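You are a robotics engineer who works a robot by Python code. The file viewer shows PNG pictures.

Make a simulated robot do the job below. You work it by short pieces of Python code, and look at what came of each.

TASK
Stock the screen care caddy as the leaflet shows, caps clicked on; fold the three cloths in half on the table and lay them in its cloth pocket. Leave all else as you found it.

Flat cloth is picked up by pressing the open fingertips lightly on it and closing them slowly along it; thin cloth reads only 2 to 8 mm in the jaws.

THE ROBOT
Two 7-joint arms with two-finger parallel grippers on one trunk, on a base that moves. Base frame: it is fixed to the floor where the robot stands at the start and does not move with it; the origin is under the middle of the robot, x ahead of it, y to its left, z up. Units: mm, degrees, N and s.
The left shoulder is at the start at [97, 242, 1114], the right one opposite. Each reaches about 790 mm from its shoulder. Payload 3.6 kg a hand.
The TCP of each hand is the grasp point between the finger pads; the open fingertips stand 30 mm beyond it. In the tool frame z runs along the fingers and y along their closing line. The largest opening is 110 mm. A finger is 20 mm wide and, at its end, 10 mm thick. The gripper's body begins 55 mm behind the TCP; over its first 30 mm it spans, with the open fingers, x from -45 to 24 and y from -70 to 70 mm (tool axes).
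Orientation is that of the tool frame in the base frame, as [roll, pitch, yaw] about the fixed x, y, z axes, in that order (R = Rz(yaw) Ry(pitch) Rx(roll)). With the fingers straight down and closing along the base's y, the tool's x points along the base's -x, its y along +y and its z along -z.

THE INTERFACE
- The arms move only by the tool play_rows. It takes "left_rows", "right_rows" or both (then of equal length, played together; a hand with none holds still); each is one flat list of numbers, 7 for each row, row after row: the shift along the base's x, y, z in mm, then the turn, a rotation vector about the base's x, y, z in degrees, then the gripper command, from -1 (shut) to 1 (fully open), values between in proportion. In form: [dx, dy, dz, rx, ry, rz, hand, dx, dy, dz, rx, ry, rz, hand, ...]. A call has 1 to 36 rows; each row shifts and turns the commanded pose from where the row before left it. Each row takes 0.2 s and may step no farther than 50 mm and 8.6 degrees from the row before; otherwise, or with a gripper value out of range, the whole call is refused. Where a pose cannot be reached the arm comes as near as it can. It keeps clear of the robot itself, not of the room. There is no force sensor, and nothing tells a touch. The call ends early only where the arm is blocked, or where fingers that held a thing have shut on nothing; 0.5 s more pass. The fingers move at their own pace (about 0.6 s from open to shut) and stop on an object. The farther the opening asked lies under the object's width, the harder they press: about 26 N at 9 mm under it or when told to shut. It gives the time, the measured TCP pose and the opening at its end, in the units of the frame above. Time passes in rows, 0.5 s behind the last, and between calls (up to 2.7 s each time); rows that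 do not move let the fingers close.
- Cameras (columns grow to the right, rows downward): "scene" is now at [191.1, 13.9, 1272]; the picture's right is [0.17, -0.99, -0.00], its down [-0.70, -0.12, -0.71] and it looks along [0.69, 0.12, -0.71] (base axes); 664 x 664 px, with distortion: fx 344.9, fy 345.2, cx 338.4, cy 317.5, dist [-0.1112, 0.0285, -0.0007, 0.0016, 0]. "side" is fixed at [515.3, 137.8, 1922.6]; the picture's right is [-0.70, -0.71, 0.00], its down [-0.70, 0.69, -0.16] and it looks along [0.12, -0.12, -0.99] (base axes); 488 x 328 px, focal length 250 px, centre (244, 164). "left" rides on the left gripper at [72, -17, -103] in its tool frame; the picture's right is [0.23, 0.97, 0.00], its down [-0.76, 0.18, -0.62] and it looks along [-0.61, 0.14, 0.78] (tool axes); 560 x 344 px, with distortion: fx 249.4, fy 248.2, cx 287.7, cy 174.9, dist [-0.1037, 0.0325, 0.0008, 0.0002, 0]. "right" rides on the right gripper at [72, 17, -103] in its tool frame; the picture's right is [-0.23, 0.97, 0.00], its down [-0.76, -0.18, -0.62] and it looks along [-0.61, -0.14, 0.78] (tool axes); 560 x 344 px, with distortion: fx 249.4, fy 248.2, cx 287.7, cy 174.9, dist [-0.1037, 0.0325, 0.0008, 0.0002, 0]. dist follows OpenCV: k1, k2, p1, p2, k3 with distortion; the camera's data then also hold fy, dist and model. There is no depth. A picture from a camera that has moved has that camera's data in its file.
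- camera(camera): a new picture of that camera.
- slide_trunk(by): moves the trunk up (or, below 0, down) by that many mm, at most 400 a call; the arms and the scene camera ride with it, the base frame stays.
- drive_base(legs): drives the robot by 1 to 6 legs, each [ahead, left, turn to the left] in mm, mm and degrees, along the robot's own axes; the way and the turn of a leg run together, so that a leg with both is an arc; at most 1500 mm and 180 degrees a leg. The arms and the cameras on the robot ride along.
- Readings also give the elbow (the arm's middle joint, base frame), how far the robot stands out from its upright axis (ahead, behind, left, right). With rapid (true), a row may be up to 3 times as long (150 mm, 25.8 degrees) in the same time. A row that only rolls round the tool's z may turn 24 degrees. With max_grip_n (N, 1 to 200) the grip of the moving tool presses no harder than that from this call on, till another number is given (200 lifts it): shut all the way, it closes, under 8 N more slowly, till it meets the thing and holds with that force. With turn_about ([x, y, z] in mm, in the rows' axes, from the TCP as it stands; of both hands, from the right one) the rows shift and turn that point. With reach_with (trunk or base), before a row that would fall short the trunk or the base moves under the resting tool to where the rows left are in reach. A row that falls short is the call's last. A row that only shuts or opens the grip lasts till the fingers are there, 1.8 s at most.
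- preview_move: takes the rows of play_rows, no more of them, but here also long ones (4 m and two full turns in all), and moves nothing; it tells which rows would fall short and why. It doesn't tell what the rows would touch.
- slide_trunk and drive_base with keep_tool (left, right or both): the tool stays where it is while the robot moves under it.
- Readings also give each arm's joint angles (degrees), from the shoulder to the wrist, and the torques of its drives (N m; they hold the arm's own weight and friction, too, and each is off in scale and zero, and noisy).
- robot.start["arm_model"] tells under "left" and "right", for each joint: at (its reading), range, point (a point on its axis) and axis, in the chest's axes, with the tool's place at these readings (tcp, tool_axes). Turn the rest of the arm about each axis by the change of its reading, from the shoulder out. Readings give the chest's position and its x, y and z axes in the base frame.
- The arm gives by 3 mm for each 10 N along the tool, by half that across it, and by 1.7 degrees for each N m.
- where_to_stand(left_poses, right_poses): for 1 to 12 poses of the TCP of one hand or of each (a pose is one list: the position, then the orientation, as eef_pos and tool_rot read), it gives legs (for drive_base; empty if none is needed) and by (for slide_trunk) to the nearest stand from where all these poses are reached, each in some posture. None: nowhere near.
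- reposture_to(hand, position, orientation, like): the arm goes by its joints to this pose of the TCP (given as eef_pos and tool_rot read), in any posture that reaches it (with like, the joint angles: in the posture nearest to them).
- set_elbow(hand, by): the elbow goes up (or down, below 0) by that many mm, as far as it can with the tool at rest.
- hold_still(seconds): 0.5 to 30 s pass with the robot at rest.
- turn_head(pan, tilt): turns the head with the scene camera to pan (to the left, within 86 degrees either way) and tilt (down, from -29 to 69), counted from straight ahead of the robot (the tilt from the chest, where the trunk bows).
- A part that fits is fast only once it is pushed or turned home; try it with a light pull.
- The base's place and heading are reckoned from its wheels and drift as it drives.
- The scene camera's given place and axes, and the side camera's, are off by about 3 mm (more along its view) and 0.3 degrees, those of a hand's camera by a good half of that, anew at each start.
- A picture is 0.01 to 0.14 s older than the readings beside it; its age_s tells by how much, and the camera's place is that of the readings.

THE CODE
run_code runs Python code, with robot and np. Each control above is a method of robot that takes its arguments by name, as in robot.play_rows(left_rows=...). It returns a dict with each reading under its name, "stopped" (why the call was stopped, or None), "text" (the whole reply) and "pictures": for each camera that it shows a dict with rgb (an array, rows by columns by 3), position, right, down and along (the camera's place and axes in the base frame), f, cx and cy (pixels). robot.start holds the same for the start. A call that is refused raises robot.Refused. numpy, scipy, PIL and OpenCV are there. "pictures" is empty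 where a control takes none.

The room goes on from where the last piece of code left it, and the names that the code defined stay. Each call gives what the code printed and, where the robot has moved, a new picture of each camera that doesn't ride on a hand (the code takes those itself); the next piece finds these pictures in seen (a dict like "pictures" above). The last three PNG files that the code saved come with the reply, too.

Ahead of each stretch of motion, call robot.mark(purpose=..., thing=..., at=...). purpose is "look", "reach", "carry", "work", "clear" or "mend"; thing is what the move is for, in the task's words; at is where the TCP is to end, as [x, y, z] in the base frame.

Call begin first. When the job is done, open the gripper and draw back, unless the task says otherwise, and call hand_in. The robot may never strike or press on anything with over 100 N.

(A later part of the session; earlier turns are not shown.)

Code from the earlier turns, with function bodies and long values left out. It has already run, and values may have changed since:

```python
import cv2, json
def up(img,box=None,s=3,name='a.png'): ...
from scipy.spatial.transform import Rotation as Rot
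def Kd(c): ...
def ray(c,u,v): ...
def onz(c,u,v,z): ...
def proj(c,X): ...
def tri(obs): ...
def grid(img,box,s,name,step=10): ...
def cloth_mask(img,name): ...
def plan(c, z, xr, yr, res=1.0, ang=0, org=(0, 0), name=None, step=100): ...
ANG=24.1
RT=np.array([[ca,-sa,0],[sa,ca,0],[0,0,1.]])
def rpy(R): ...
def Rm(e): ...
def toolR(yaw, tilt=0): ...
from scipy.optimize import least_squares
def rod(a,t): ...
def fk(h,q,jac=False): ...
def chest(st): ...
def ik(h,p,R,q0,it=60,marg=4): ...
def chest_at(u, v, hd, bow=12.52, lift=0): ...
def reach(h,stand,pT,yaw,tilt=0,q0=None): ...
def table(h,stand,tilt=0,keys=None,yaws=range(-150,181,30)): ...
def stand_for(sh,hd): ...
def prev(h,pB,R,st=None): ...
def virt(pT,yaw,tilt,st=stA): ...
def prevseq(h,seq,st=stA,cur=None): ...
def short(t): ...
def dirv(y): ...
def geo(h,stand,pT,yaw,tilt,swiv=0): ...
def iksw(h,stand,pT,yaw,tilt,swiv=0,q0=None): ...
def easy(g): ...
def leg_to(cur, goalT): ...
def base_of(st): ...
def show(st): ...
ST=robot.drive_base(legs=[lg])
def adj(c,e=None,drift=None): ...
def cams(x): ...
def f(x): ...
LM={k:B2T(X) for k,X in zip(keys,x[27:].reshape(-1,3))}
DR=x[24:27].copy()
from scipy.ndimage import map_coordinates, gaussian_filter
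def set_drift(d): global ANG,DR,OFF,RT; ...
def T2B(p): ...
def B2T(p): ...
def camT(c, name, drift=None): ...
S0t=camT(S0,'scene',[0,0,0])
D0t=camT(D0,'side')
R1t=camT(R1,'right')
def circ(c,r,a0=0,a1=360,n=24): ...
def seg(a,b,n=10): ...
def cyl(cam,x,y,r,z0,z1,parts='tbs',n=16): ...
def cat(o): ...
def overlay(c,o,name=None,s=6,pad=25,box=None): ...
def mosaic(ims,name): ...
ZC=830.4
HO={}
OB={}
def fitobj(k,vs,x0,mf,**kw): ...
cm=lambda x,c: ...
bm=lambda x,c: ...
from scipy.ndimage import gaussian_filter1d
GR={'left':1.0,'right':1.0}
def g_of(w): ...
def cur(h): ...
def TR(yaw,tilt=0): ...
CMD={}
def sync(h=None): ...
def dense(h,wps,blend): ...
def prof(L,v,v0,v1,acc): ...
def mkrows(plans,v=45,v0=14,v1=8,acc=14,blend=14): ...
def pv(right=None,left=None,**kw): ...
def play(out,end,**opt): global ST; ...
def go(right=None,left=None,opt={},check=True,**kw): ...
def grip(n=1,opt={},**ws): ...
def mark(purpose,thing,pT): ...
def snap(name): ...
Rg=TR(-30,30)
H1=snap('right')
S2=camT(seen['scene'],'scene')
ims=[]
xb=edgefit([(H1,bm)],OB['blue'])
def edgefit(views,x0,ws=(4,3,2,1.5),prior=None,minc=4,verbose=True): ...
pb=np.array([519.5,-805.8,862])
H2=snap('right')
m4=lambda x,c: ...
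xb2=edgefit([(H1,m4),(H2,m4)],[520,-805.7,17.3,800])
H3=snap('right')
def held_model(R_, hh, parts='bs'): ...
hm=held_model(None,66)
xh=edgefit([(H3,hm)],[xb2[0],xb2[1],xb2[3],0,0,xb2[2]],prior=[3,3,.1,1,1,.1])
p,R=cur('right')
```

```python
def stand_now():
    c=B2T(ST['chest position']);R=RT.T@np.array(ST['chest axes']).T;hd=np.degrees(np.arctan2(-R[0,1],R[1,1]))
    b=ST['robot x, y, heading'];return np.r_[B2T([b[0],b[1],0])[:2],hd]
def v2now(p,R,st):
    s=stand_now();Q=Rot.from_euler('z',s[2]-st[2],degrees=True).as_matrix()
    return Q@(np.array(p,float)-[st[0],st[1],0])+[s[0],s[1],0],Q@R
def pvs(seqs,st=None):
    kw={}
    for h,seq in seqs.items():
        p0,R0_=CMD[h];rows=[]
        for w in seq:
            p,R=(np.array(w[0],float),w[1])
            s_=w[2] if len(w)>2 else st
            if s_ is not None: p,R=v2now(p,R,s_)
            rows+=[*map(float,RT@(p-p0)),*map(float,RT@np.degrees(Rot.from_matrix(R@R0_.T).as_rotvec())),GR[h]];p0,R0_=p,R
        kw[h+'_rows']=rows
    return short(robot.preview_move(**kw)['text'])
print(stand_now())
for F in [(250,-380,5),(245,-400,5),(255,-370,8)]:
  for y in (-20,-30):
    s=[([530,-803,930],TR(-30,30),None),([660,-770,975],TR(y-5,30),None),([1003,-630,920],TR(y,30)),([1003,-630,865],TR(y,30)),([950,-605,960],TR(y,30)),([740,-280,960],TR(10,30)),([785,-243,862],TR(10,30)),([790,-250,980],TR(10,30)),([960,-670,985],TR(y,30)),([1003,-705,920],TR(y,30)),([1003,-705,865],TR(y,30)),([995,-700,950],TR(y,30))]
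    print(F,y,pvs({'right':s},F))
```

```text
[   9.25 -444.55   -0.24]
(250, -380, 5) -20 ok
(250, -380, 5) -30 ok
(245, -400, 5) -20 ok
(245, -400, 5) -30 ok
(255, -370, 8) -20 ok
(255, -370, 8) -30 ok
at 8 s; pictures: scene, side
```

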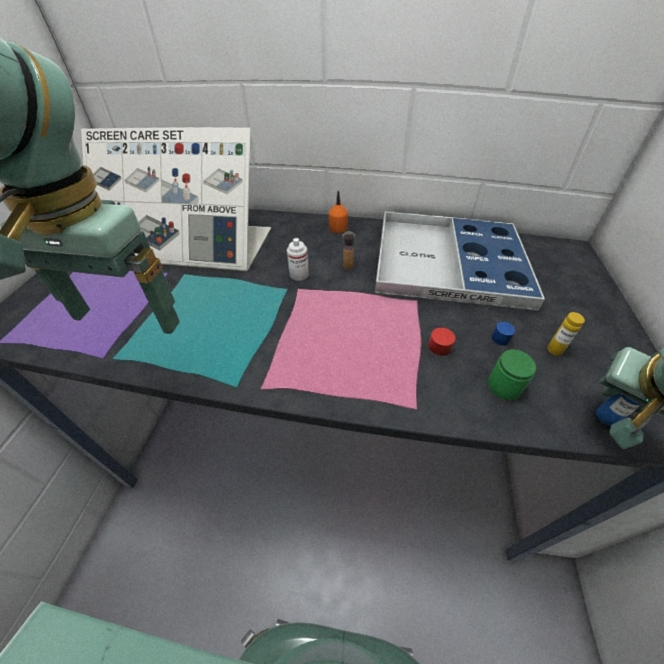

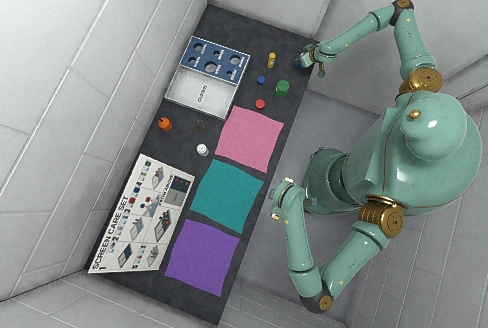

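```python
def stand_now():
    c=B2T(ST['chest position']);R=RT.T@np.array(ST['chest axes']).T;hd=np.degrees(np.arctan2(-R[0,1],R[1,1]))
    bow=np.arcsin(-R[2,0]);return np.r_[(c-361*np.sin(bow)*dirv(hd))[:2],hd]
def drive(goal,**kw):
    global ST
    s=stand_now();b=T2B([s[0],s[1],0]);lg=leg_to([b[0],b[1],s[2]+ANG],goal)
    if abs(lg[2])<0.8: lg[2]=0.
    ST=robot.drive_base(legs=[lg],**kw);sync();print('leg',np.array(lg),'stopped',ST['stopped'],'stand',stand_now(),'R',CMD['right'][0],'L',CMD['left'][0])
F=(250,-380,5)
mark('carry','blue screen spray bottle',[1003,-630,865])
go(right=[([523,-805,935],None),([670,-760,975],TR(-28,30))],v0=10)
drive(F)
H4=snap('right');S3=snap('scene')
hole_m=lambda: [circ([*HO[k][:2],ZC],HO[k][2]) for k in HO]
overlay(H4,hole_m(),'a.png',2.5,box=(0,0,560,344))
```

```text
right 9 rows; at [ 670.11 -760.46  975.5 ] err [ 0.11 -0.46  0.5 ] rot err [ 0.2   0.01 -0.28] w 33.0 q [ 106.   44.  -90.   86. -146.   99. -139.] elb [ 350. -884. 1127.]
leg [240.73  54.16   5.24] stopped None stand [ 252.13 -380.45    5.04] R [ 936.23 -635.19  976.  ] L [ 632.17  -50.45 1040.3 ]
at 14 s; pictures: scene, side, a.png
```

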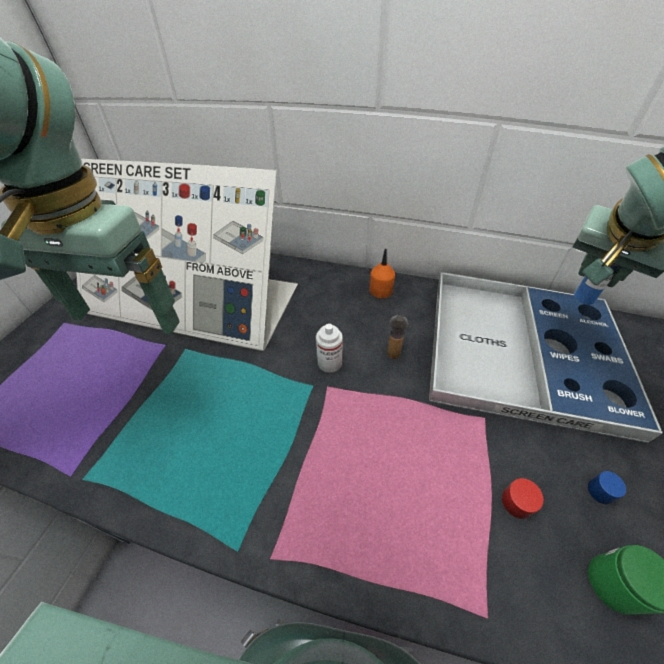

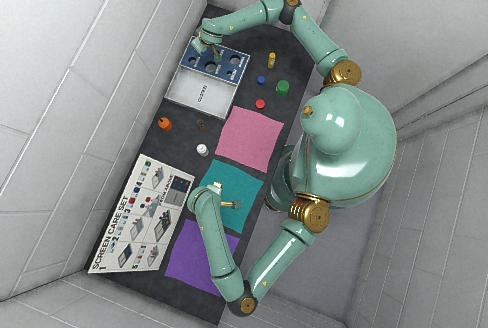

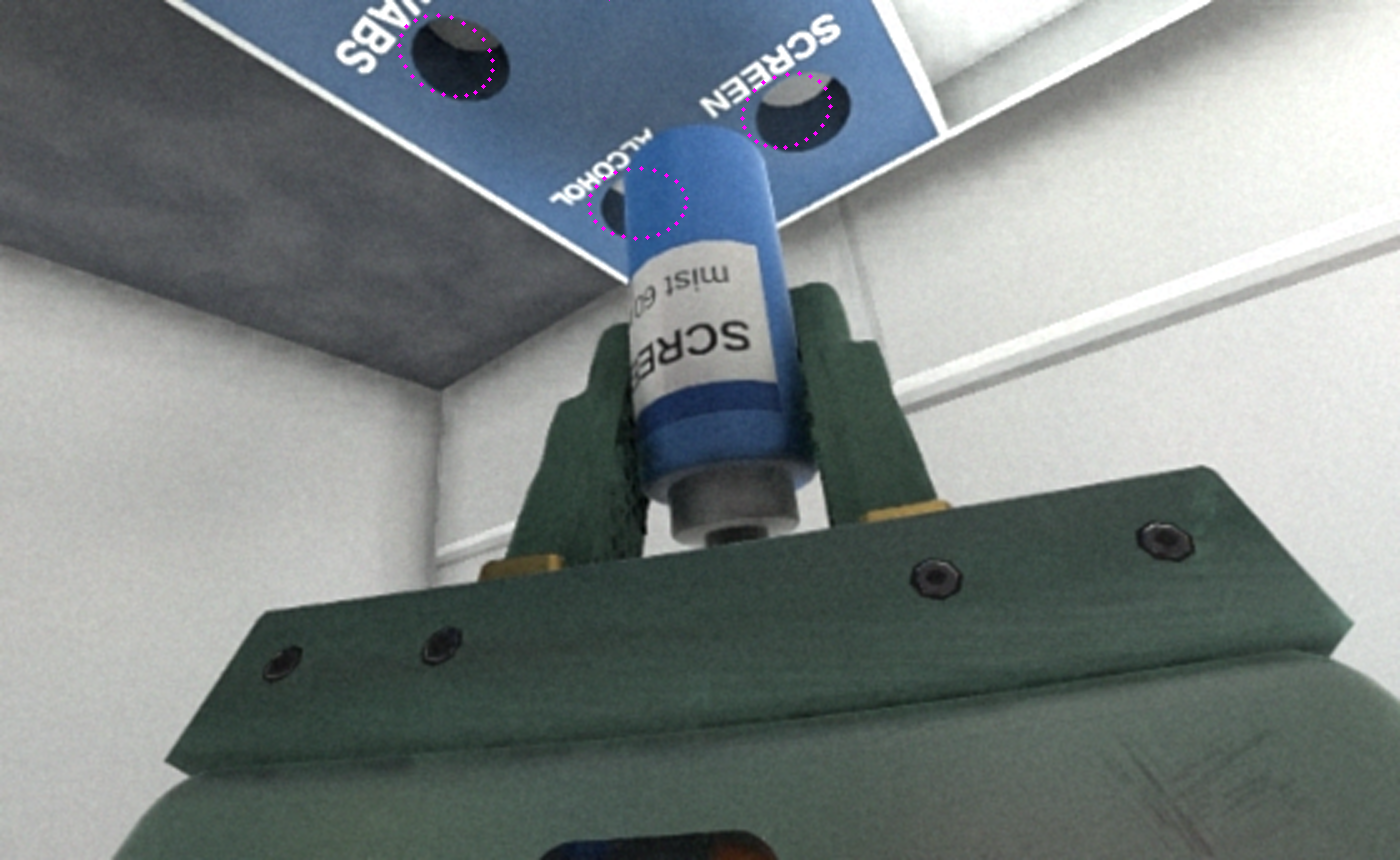

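```python
def contour_model(c,name,z=801.5,step=6):
    m=cloth_mask(c['rgb'],name);ct=max(cv2.findContours(m,cv2.RETR_EXTERNAL,cv2.CHAIN_APPROX_NONE)[0],key=len)[:,0].astype(float)
    ct=gaussian_filter1d(ct,2,axis=0,mode='wrap');t=np.roll(ct,-3,0)-np.roll(ct,3,0);t/=np.linalg.norm(t,axis=1)[:,None]
    cen=ct.mean(0);n=np.c_[t[:,1],-t[:,0]];n*=np.sign(np.mean(((ct-cen)*n).sum(1)));ct=ct+0.3*n
    X=np.array([onz(c,*p,z) for p in ct[::step]]);Tn=np.roll(X,-1,0)-np.roll(X,1,0);return X,Tn/np.linalg.norm(Tn,axis=1)[:,None]
CL0={k:contour_model(S2,k) for k in('pink','teal')}
cc=[LM['cadFL'],LM['cadFR'],LM['cadNR'],LM['cadNL']]
def reg_model(cloths=('pink','teal')):
    o=hole_m()+[seg(cc[i],cc[(i+1)%4],20) for i in (0,1,3)]+[CL0[k] for k in cloths]
    return o
def register(cloths=('pink','teal'),ws=(8,5,3,2,1.5),show_=None,extra=[]):
    raw=robot.camera(camera='scene')['pictures']['scene'];o=reg_model(cloths)+extra
    s=stand_now();piv=T2B([s[0],s[1],0])
    def dd(x):
        Ra=Rot.from_euler('z',DR[2],degrees=True).as_matrix();Rb=Rot.from_euler('z',DR[2]+x[2],degrees=True).as_matrix()
        return np.r_[(Ra@piv-Rb@piv)[:2]+DR[:2]+x[:2],DR[2]+x[2]]
    x=edgefit([(lambda x:camT(raw,'scene',dd(x)),lambda x,c:o)],[0,0,0],ws=ws,minc=8)
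    old={h:(T2B(CMD[h][0]),RT@CMD[h][1]) for h in CMD}
    set_drift(dd(x))
    for h in CMD: CMD[h]=(B2T(old[h][0]),RT.T@old[h][1])
    print('drift step',x,'stand',stand_now());c=camT(raw,'scene')
    if show_: overlay(c,o,show_,2,box=(0,150,664,664))
    return c
S3=register(show_='a.png')
H4=snap('right')
def fit_holes(cs,keys,free_z=False,mask=None):
    out={}
    for k in keys:
        m=lambda x,c:[circ([x[0],x[1],x[3] if free_z else ZC],x[2],n=40)]
        out[k]=edgefit([(c,m,mask) for c in cs],[*HO[k]]+([ZC] if free_z else []),ws=(7,4,2,1.5),verbose=False);print(k,out[k],'vs',HO[k])
    return out
fit_holes([S3],HO)
fh=fit_holes([H4],['h_screen','h_swabs'])
overlay(H4,[circ([*v[:2],ZC],v[2],n=40) for v in fh.values()],'b.png',5)
```

```text
n 305 inl 234 med 0.33
drift step [-0.9  -6.58  0.38] stand [ 248.62 -386.09    5.43]
h_screen [1002.52 -629.23   17.88] vs [1003.44 -630.1    17.  ]
h_alc [1003.58 -704.3    21.72] vs [1003.7 -705.2   21.2]
h_wipes [ 907.98 -631.27   28.99] vs [ 908.5  -631.45   28.56]
h_swabs [ 909.   -706.28   15.06] vs [ 908.87 -706.16   14.59]
h_brush [ 812.91 -633.15   12.45] vs [ 813.67 -632.7    11.95]
h_blow [ 814.29 -708.27   25.48] vs [ 814.28 -707.57   24.94]
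h_screen [1006.66 -626.04   18.47] vs [1003.44 -630.1    17.  ]
h_swabs [ 911.39 -705.08   15.48] vs [ 908.87 -706.16   14.59]
at 14 s; pictures: a.png, b.png
```

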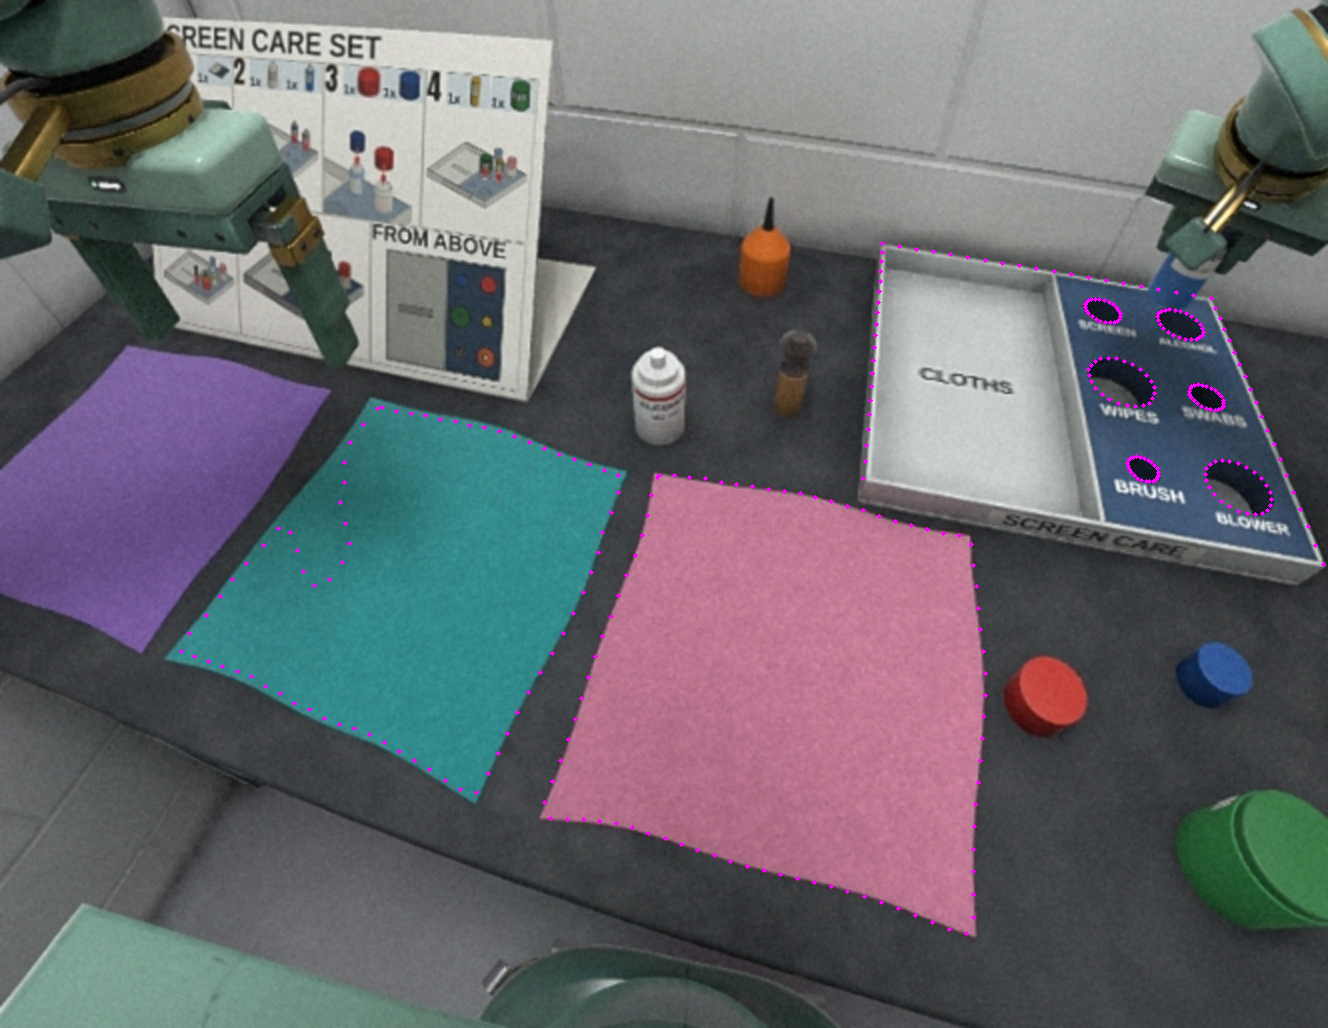

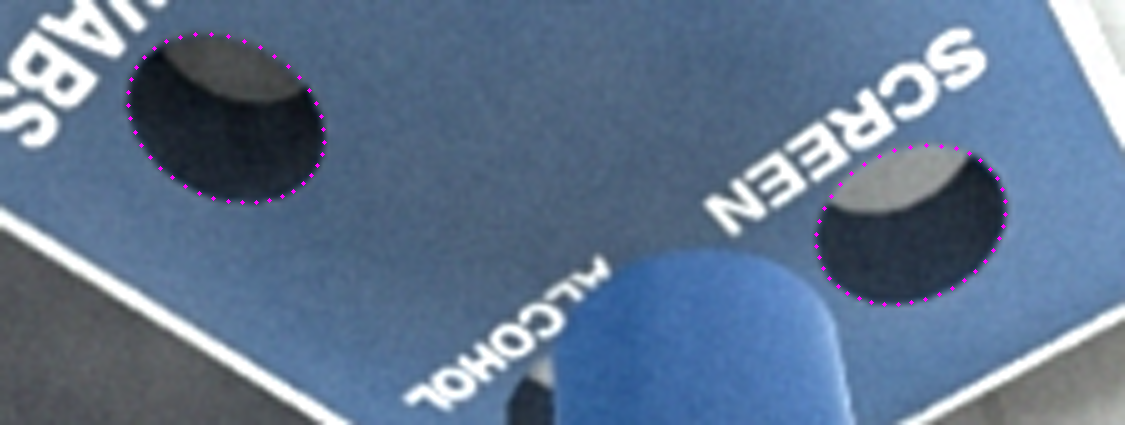

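```python
def fit_held(c,r,dz,hh=50,x0=(0,0),name=None,parts='bs'):
    # upright cylinder whose bottom lies dz under the TCP; returns its offset from the TCP
    p,R=cur('right');m=lambda x,c:cyl(c,p[0]+x[0],p[1]+x[1],r,p[2]-dz,p[2]-dz+hh,parts,24)
    x=edgefit([(c,m)],x0,verbose=False)
    if name: overlay(c,m(x,c),name,5)
    yaw=np.degrees(np.arctan2(-R[0,1],R[1,1]));print('held off',x,'along/across',x@dirv(yaw)[:2],x@dirv(yaw+90)[:2])
    return np.r_[x,-dz]
hb=fit_held(H4,17.6,63.3,30,(2,-1))
Rp=TR(-24,30)
tgt=np.array([1004.5,-626.5,833+35])
go(right=[(tgt-hb,Rp)],v=35)
H5=snap('right')
hb=fit_held(H5,17.6,63.3,30,hb[:2])
fh=fit_holes([H5],['h_screen','h_alc'])
overlay(H5,[circ([*v[:2],ZC],v[2],n=40) for v in fh.values()],'b.png',2.5,box=(0,0,560,344))
```

```text
held off [ 2.49 -0.78] along/across 2.6031883494859915 0.23742371931221318
right 5 rows; at [1001.84 -625.02  930.8 ] err [-0.16  0.7  -0.5 ] rot err [-0.04  0.13  0.25] w 33.0 q [ 102.   31.  -92.   61. -141.   87. -142.] elb [ 662. -727. 1108.]
held off [ 2.4 -1.1] along/across 2.638550244375642 -0.0375899171619062
h_screen [1001.52 -625.86   17.34] vs [1003.44 -630.1    17.  ]
h_alc [1008.45 -703.9    22.72] vs [1003.7 -705.2   21.2]
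at 15 s; pictures: scene, side, b.png
```

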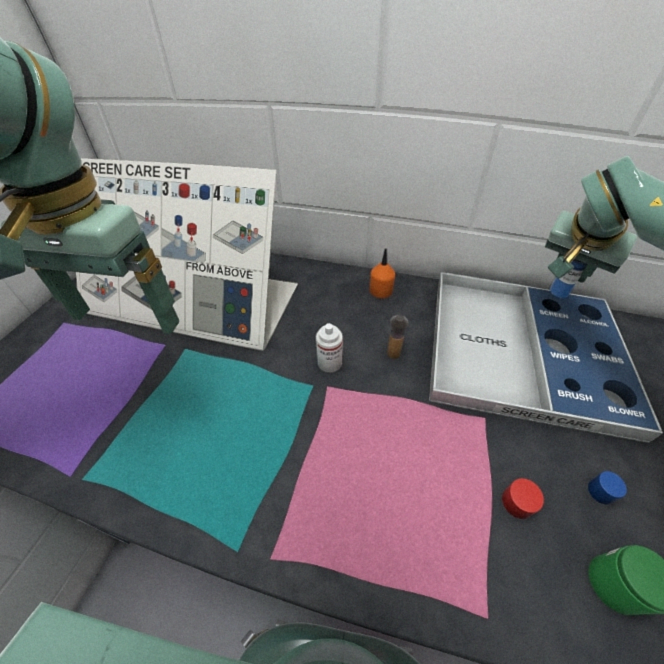

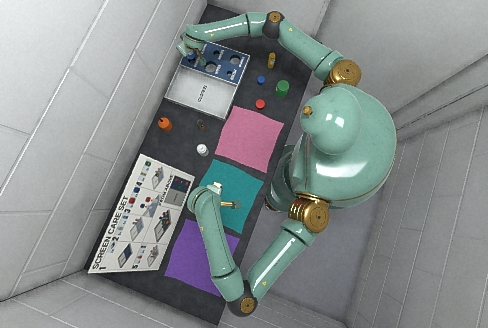

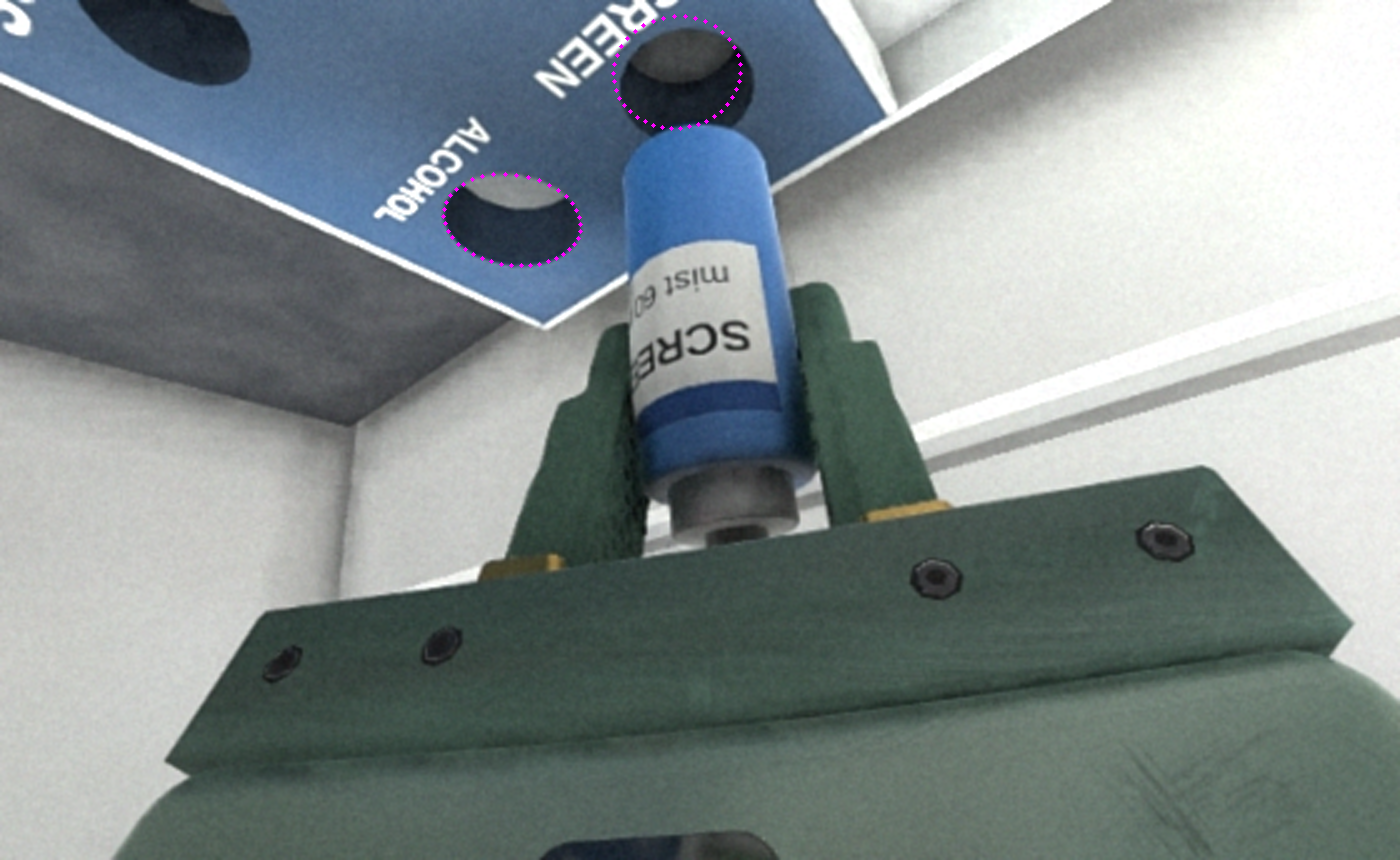

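```python
def notext(c,extra=None):
    im=c['rgb'].astype(int);w=(im.min(2)>175).astype(np.uint8)
    m=1-cv2.dilate(w,np.ones((4,4),np.uint8))
    if extra is not None: m=m*(1-extra)
    return m
def heldmask(c,off,r,hh=95):
    p=c['tcp'];pts=np.vstack([circ(p+off+[0,0,z],r+1.5)[0] for z in(0,hh)])
    m=np.zeros(c['rgb'].shape[:2],np.uint8);cv2.fillConvexPoly(m,cv2.convexHull(proj(c,pts).astype(np.int32)),1);return m
def tcp_of(c,h='right'):
    M=np.array([c['right'],c['down'],c['along']]).T
    s=1 if h=='right' else -1
    Mt=np.array([[-.23*s,.97,0],[-.76,-.18*s,-.62],[-.61,-.14*s,.78]]).T
    R=M@np.linalg.inv(Mt);return c['position']-R@[72,17*s,-103]
for c in(H4,H5): c['tcp']=tcp_of(c)
mk={id(c):notext(c,heldmask(c,hb,17.6)) for c in(H4,H5)}
def mm(keys):
    def m(x,c):
        return [circ([x[1+3*i],x[2+3*i],x[0]],x[3+3*i],n=48) for i in keys]
    return m
x0=[830.4,1006.7,-626,18.5,1008.4,-703.9,22.7,911.4,-705,15.5]
xj=edgefit([(H4,mm([0,2]),mk[id(H4)]),(H5,mm([0,1,2]),mk[id(H5)])],x0,ws=(3,2,1.5,1));print(xj[0],xj[1:].reshape(-1,3))
x5=edgefit([(H5,mm([0,1,2]),mk[id(H5)])],xj,ws=(2,1.5,1),prior=[.001]+[50]*9);print(x5[0],x5[1:].reshape(-1,3))
overlay(H5,mm([0,1,2])(xj,H5),'b.png',5)
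print(cur('right')[0]+hb)
```

```text
n 207 inl 206 med 0.16
833.3293613695727 [[1004.55 -625.34   18.21]
 [1006.48 -701.23   22.27]
 [ 910.37 -703.4    15.33]]
  n 112 inl 111 med 0.10
833.3293613698012 [[1004.96 -625.44   18.4 ]
 [1006.48 -701.23   22.27]
 [ 910.47 -703.65   15.28]]
[1004.24 -626.12  867.5 ]
at 15 s; pictures: b.png
```

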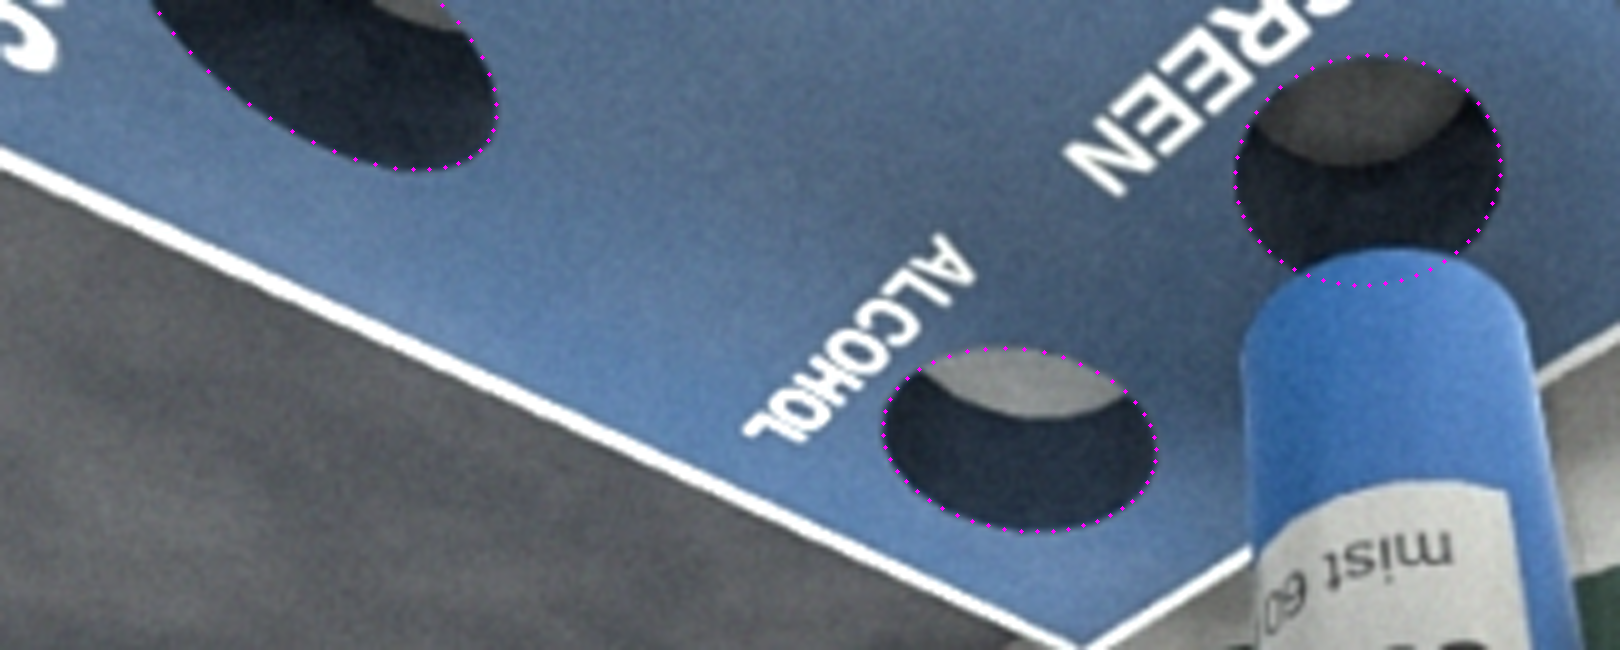

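```python
def camoff(c,e):
    c=dict(c);Q=Rot.from_rotvec(np.radians(e[3:])).as_matrix();c['position']=c['position']+e[:3]
    for k in('right','down','along'): c[k]=Q@c[k]
    return c
# x: H1 off(6), H2 extra off(6), blue xyr, yel xyrh, bcap xyrh, table front u, right v, back u, slopes(2)
def tab(x,which):
    uf,vr,ub,s1,s2=x[23:28];o=[]
    if 'f' in which:o.append(seg([uf+s1*-140,-960,800],[uf+s1*100,-720,800],20))
    if 'r' in which:o.append(seg([465,vr+s2*-235,800],[640,vr+s2*-60,800],14));o.append(seg([900,vr+s2*200,800],[1050,vr+s2*350,800],6))
    return o
bo=lambda x,c:cyl(c,x[12],x[13],x[14],800,866,'bs',24)
ye=lambda x,c,p='bs':cyl(c,x[15],x[16],x[17],800,x[18]-20,p,16)
bc_=lambda x,c:cyl(c,x[19],x[20],x[21],800,x[22])
hol=lambda ks:[circ([*HO[k][:2],ZC],HO[k][2]+.9) for k in ks]
x0=np.r_[np.zeros(12),517.4,-806.7,17,650.1,-758.4,13.6,882.7,662.5,-658.9,16.6,827.4,455,-969,1068,0,0]
x0[:3]=[-2.5,-1,0]
V=[(lambda x:camoff(H1,x[:6]),lambda x,c:bo(x,c)+ye(x,c)+bc_(x,c)+tab(x,'r')+hol(['h_blow','h_wipes','h_brush'])),
   (lambda x:camoff(H2,x[:6]+x[6:12]),lambda x,c:bo(x,c)+ye(x,c)+tab(x,'r')),
   (S2,lambda x,c:bo(x,c)+ye(x,c)+bc_(x,c)+tab(x,'r')),(S0t,lambda x,c:ye(x,c)+bc_(x,c)),(D0t,lambda x,c:tab(x,'r'))]
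xx=edgefit(V,x0,ws=(4,3,2,1.5),prior=np.r_[[5,5,5,.5,.5,.5],[.5,.5,.5,.15,.15,.15],[10]*14,.01,.01])
print(xx[:6],xx[6:12],'\nblue',xx[12:15],'yel',xx[15:19],'bcap',xx[19:23],xx[23:])
mosaic([overlay(V[i][0](xx),V[i][1](xx,V[i][0](xx)),None,1.6,box=(80,0,560,260)) for i in(0,1)],'a.png')
for z in (799,800,801,802,803):
    print(z,edgefit([(H1,lambda x,c:cyl(c,x[0],x[1],x[2],z,z+66,'bs',24))],[520,-805.7,17.3],verbose=False),edgefit([(H2,lambda x,c:cyl(c,x[0],x[1],x[2],z,z+66,'bs',24))],[520,-805.7,17.3],verbose=False))
```

```text
n 627 inl 592 med 0.17
[-0.06 -0.51 -1.73 -0.18  0.14 -0.44] [-0.21 -0.2  -0.66 -0.37  0.17 -0.18] 
blue [ 517.53 -806.96   17.3 ] yel [ 650.03 -758.29   14.21  882.35] bcap [ 662.8  -659.36   16.71  827.09] [ 455.   -965.07 1068.      0.      0.01]
799 [ 520.59 -806.13   17.52] [ 521.48 -806.22   17.67]
800 [ 519.9  -805.63   17.42] [ 520.73 -805.65   17.56]
801 [ 519.23 -805.17   17.34] [ 519.93 -805.07   17.42]
802 [ 518.55 -804.71   17.25] [ 519.12 -804.49   17.27]
803 [ 517.88 -804.24   17.17] [ 518.31 -803.88   17.1 ]
at 15 s; pictures: a.png
```

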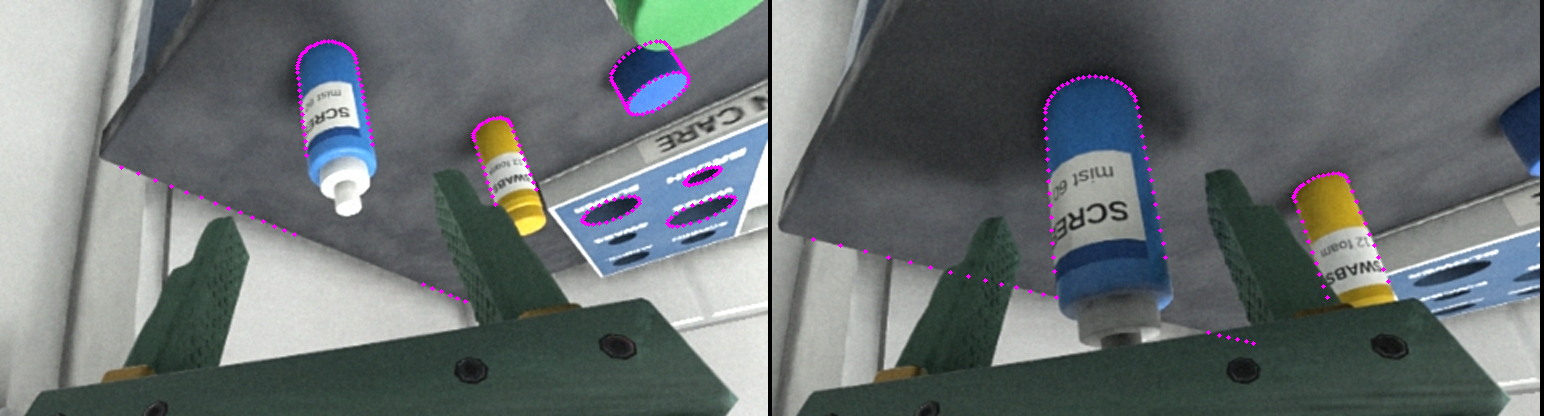

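```python
hb=fit_held(H5,17.25,60.3,30,(-1,0))
hole=np.array([1004.9,-625.4,833.3])
def aim(h,p):
    # commanded place that brings the measured TCP to p
    return np.array(p,float)
go(right=[(hole+[0,0,5]-hb,None)],v=20,v0=10,v1=6)
H6=snap('right');H6['tcp']=cur('right')[0]
hb=fit_held(H6,17.25,60.3,30,hb[:2])
mk[id(H6)]=notext(H6,heldmask(H6,hb,17.25))
x6=edgefit([(H6,mm([0,1]),mk[id(H6)])],x5[:7],ws=(3,2,1.5,1),prior=[.001,50,50,.001,50,50,.001]);print(x6)
print('bottle',H6['tcp']+hb)
overlay(H6,mm([0,1])(x6,H6),'b.png',5)
```

```text
held off [-0.1   0.35] along/across -0.23663235063620391 0.28124825737093523
right 3 rows; at [1005.58 -626.2   897.9 ] err [ 0.58 -0.45 -0.7 ] rot err [-0.04  0.13  0.15] w 33.0 q [  98.   30.  -92.   58. -142.   82. -140.] elb [ 662. -722. 1091.]
held off [-0.13  0.28] along/across -0.23232537250189672 0.20498222249465692
  n 69 inl 69 med 0.13
[ 833.33 1005.39 -625.56   18.4  1007.01 -701.58   22.27]
bottle [1005.45 -625.92  837.6 ]
at 16 s; pictures: scene, side, b.png
```

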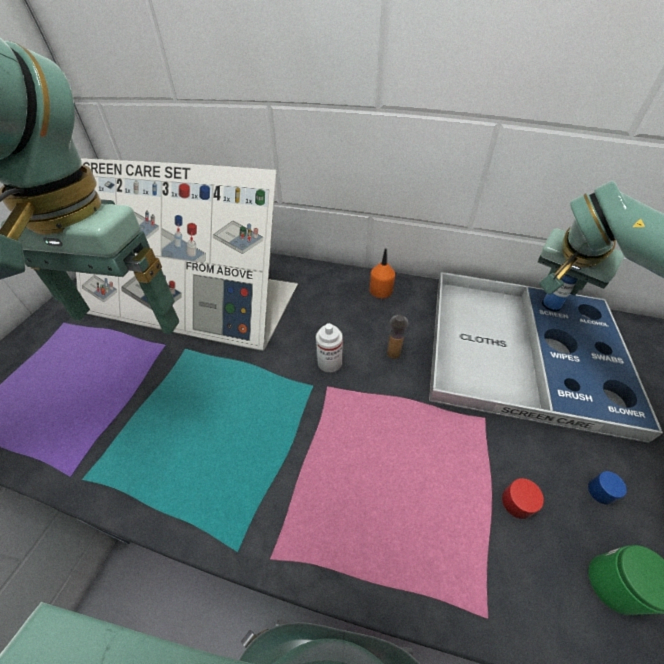

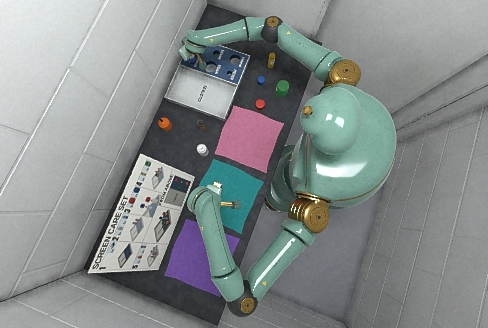

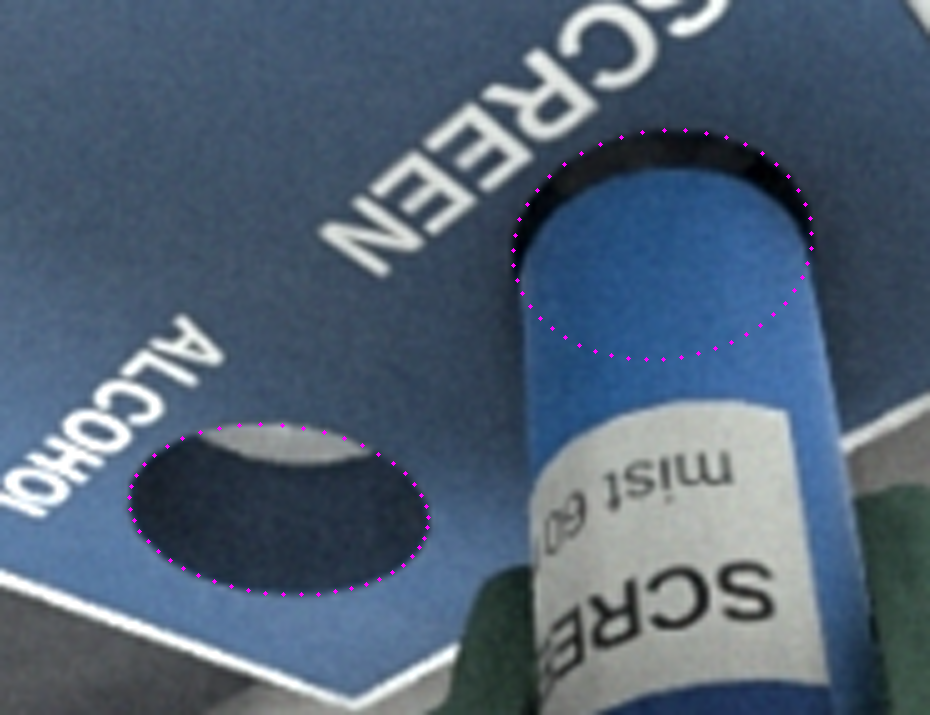

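```python
def floor_m(x,c):
    o=[]
    for (hx,hy,r) in xj[1:7].reshape(-1,3):
        d=c['position'][:2]-[hx,hy];az=np.degrees(np.arctan2(d[1],d[0]));o.append(circ([hx,hy,x[0]],r,az+140,az+220,12))
    return o
print('floor z',edgefit([(H5,floor_m)],[806.],ws=(6,3,2)))
p0=CMD['right'][0].copy()
go(right=[(p0+[0,0.2,-11],None)],v=5,v0=5,v1=4,check=False)
print(ST['right_joint torques'])
H7=snap('right');H7['tcp']=cur('right')[0]
fit_held(H7,17.25,60.3,30,hb[:2],parts='s')
up(H7,(150,0,400,220),4,'b.png')
```

```text
n 24 inl 24 med 0.12
floor z [805.64]
right 3 rows; at [1005.29 -625.86  886.9 ] err [ 0.29 -0.3  -0.7 ] rot err [-0.04  0.13  0.15] w 33.0 q [  97.   30.  -92.   58. -142.   81. -139.] elb [ 663. -721. 1085.]
[18.3, 0.9, 6.33, 0.04, -0.3, -0.42, -0.01]
held off [-1.81  1.27] along/across -2.1710462898559424 0.4292914247254257
at 17 s; pictures: scene, side, b.png
```

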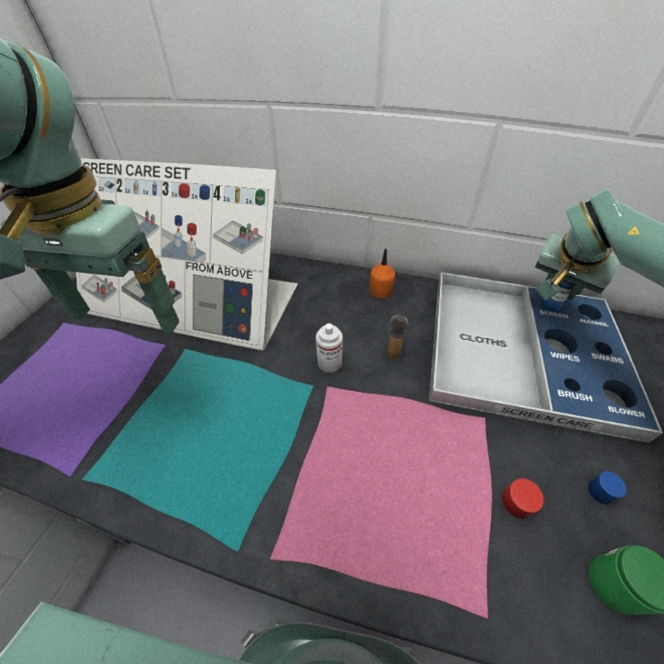

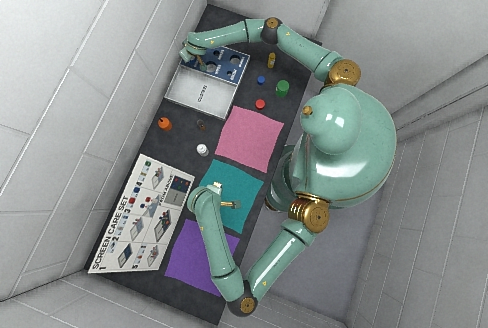

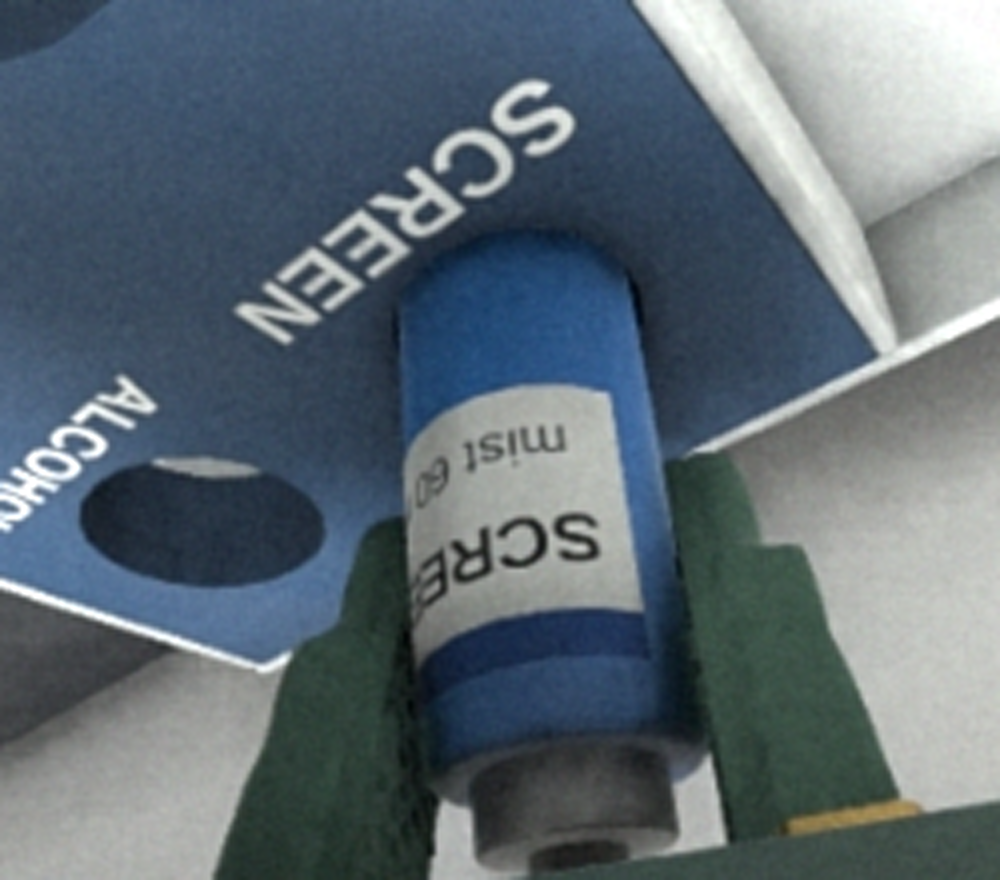

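```python
p0=CMD['right'][0].copy()
go(right=[(p0+[0,0,-20.3],None)],v=9,v0=8,v1=4,check=False)
print(ST['right_joint torques']);H8=snap('right');pB_rel=cur('right')[0]
mark('clear','blue screen spray bottle',CMD['right'][0]-100*Rp[:,2])
grip(right=g_of(72))
H9=snap('right')
Rw=TR(10,30);pw=np.array([786+1.5,-243.3+2,863])
mark('reach','white alcohol spray bottle',pw)
go(right=[(CMD['right'][0]-105*Rp[:,2],None),(pw-100*Rw[:,2],Rw)])
H10=snap('right')
wm=lambda x,c:cyl(c,x[0],x[1],x[2],802.5,864,'bs',24)
xw=edgefit([(H10,wm)],[pw[0],pw[1],21],ws=(6,4,2,1.5));print(xw)
mosaic([cv2.resize(H8['rgb'][:230,150:400],None,fx=2.5,fy=2.5),cv2.resize(H9['rgb'][:230,150:400],None,fx=2.5,fy=2.5)],'a.png')
overlay(H10,wm(xw,H10),'b.png',2.5,box=(0,0,560,344))
```

```text
right 3 rows; at [1005.24 -625.72  867.4 ] err [ 0.24 -0.17  0.1 ] rot err [-0.04  0.13  0.15] w 33.0 q [  95.   29.  -92.   56. -142.   79. -138.] elb [ 663. -717. 1075.]
[18.65, 0.75, 4.95, 0.54, -0.22, -0.17, -0.01]
right 1 rows; at [1005.23 -625.5   866.5 ] err [ 0.23  0.05 -0.8 ] rot err [-0.04  0.13  0.15] w 72.0 q [  95.   29.  -92.   56. -142.   79. -138.] elb [ 663. -718. 1074.]
right 15 rows; at [ 737.8  -249.58  949.9 ] err [-0.46  0.4   0.3 ] rot err [ 0.19 -0.07 -0.1 ] w 72.0 q [ 111.   -1.  -98.   96. -143.  100. -115.] elb [ 673. -552. 1156.]
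  n 52 inl 51 med 0.10
[ 779.57 -245.46   21.26]
at 22 s; pictures: scene, side, a.png, b.png
```

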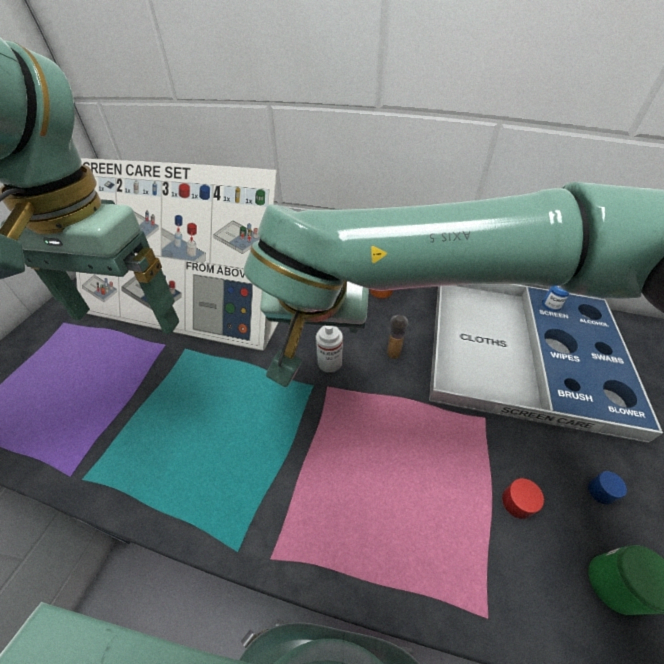

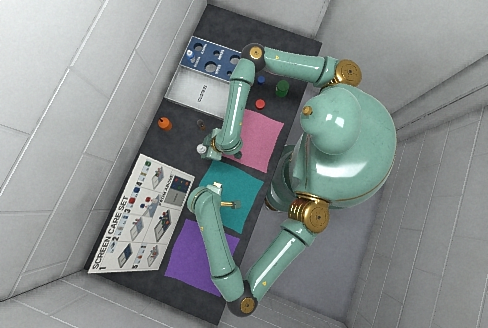

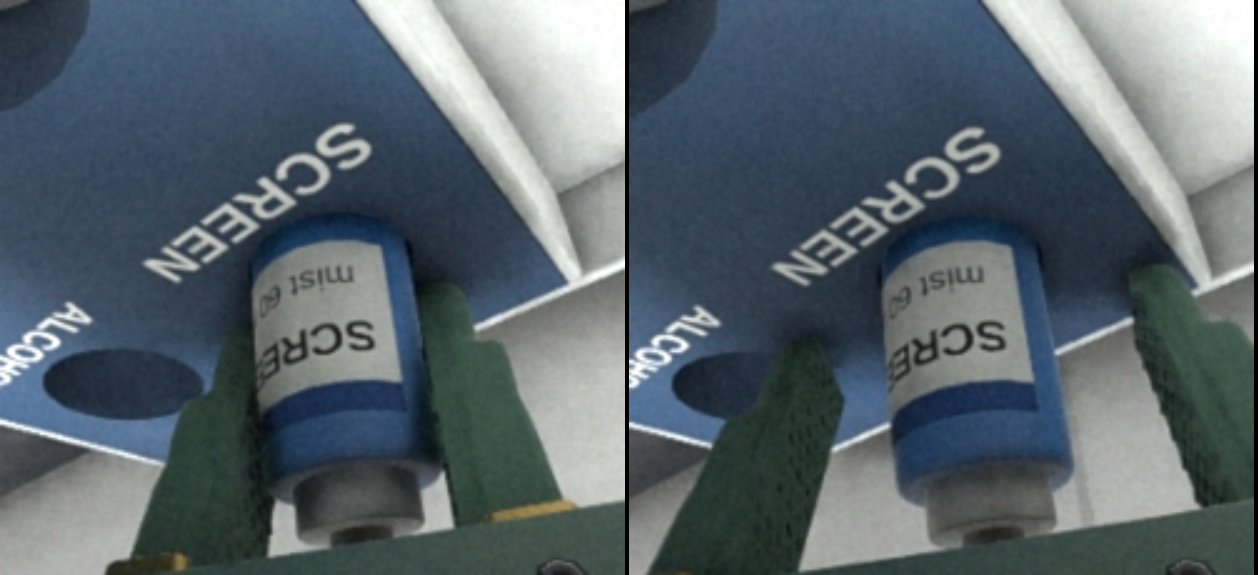

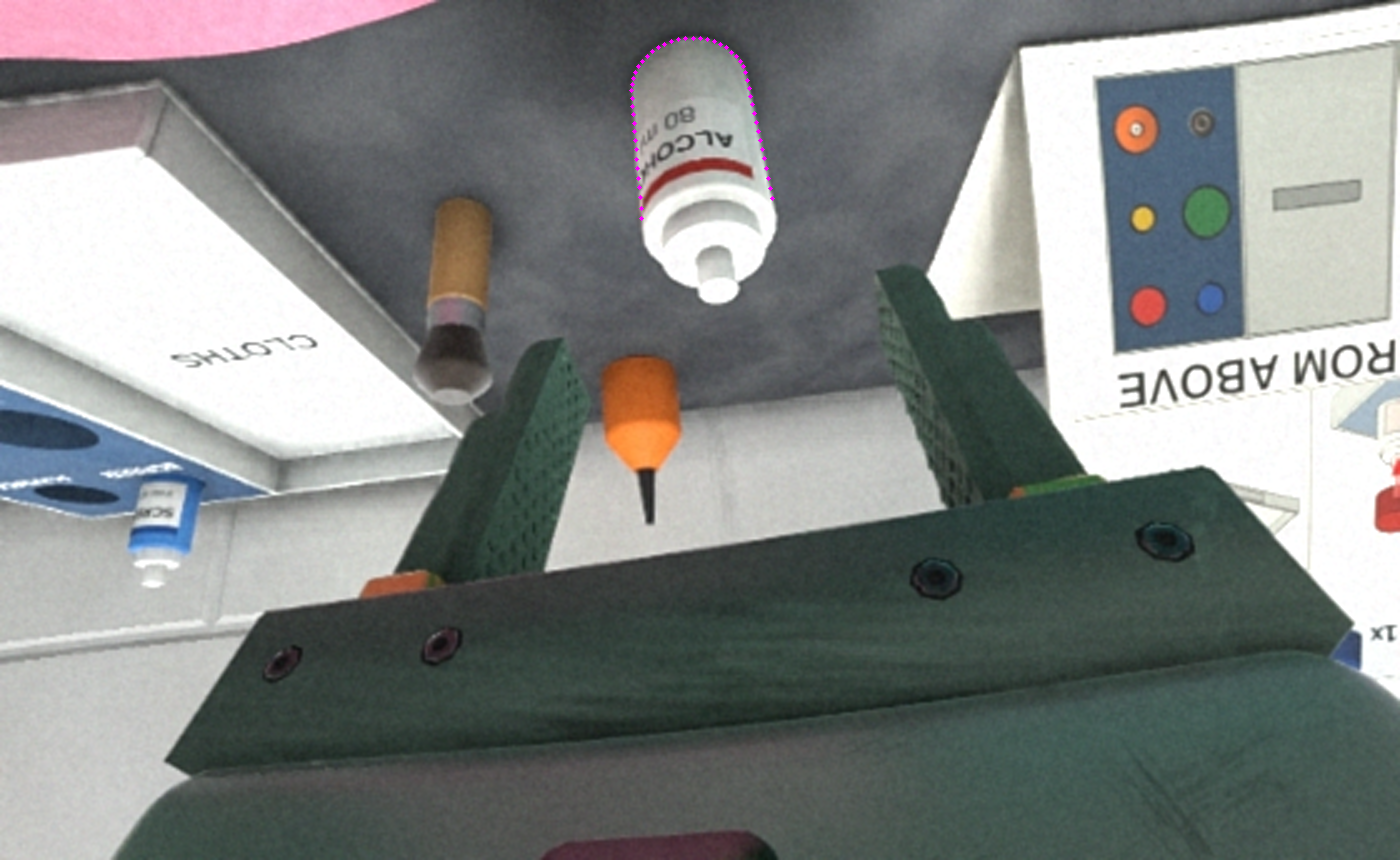

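```python
pw=np.array([779.8,-245.4,863.5])
go(right=[(pw,Rw)],v=35)
H11=snap('right')
for z in (800,801,802,803,804,805):
    print(z,*[edgefit([(c,lambda x,c:cyl(c,x[0],x[1],x[2],z,z+60,'bs',24))],[xw[0]+(802.5-z)*.8,xw[1],21.2],verbose=False) for c in(H10,H11)])
overlay(H11,wm(xw,H11),'b.png',2.5,box=(0,0,560,344))
```

```text
right 5 rows; at [ 779.68 -245.62  863.3 ] err [-0.12 -0.22 -0.2 ] rot err [0.15 0.13 0.  ] w 72.0 q [ 102.   -3. -106.   84. -145.   87. -113.] elb [ 672. -542. 1105.]
800 [ 781.52 -245.34   21.52] [ 782.43 -244.98   21.78]
801 [ 780.75 -245.38   21.42] [ 781.41 -245.02   21.58]
802 [ 779.97 -245.42   21.32] [ 780.43 -245.06   21.41]
803 [ 779.16 -245.45   21.19] [ 779.43 -245.1    21.22]
804 [ 778.41 -245.51   21.11] [ 778.43 -245.14   21.05]
805 [ 777.64 -245.56   21.01] [ 777.43 -245.17   20.86]
at 24 s; pictures: scene, side, b.png
```

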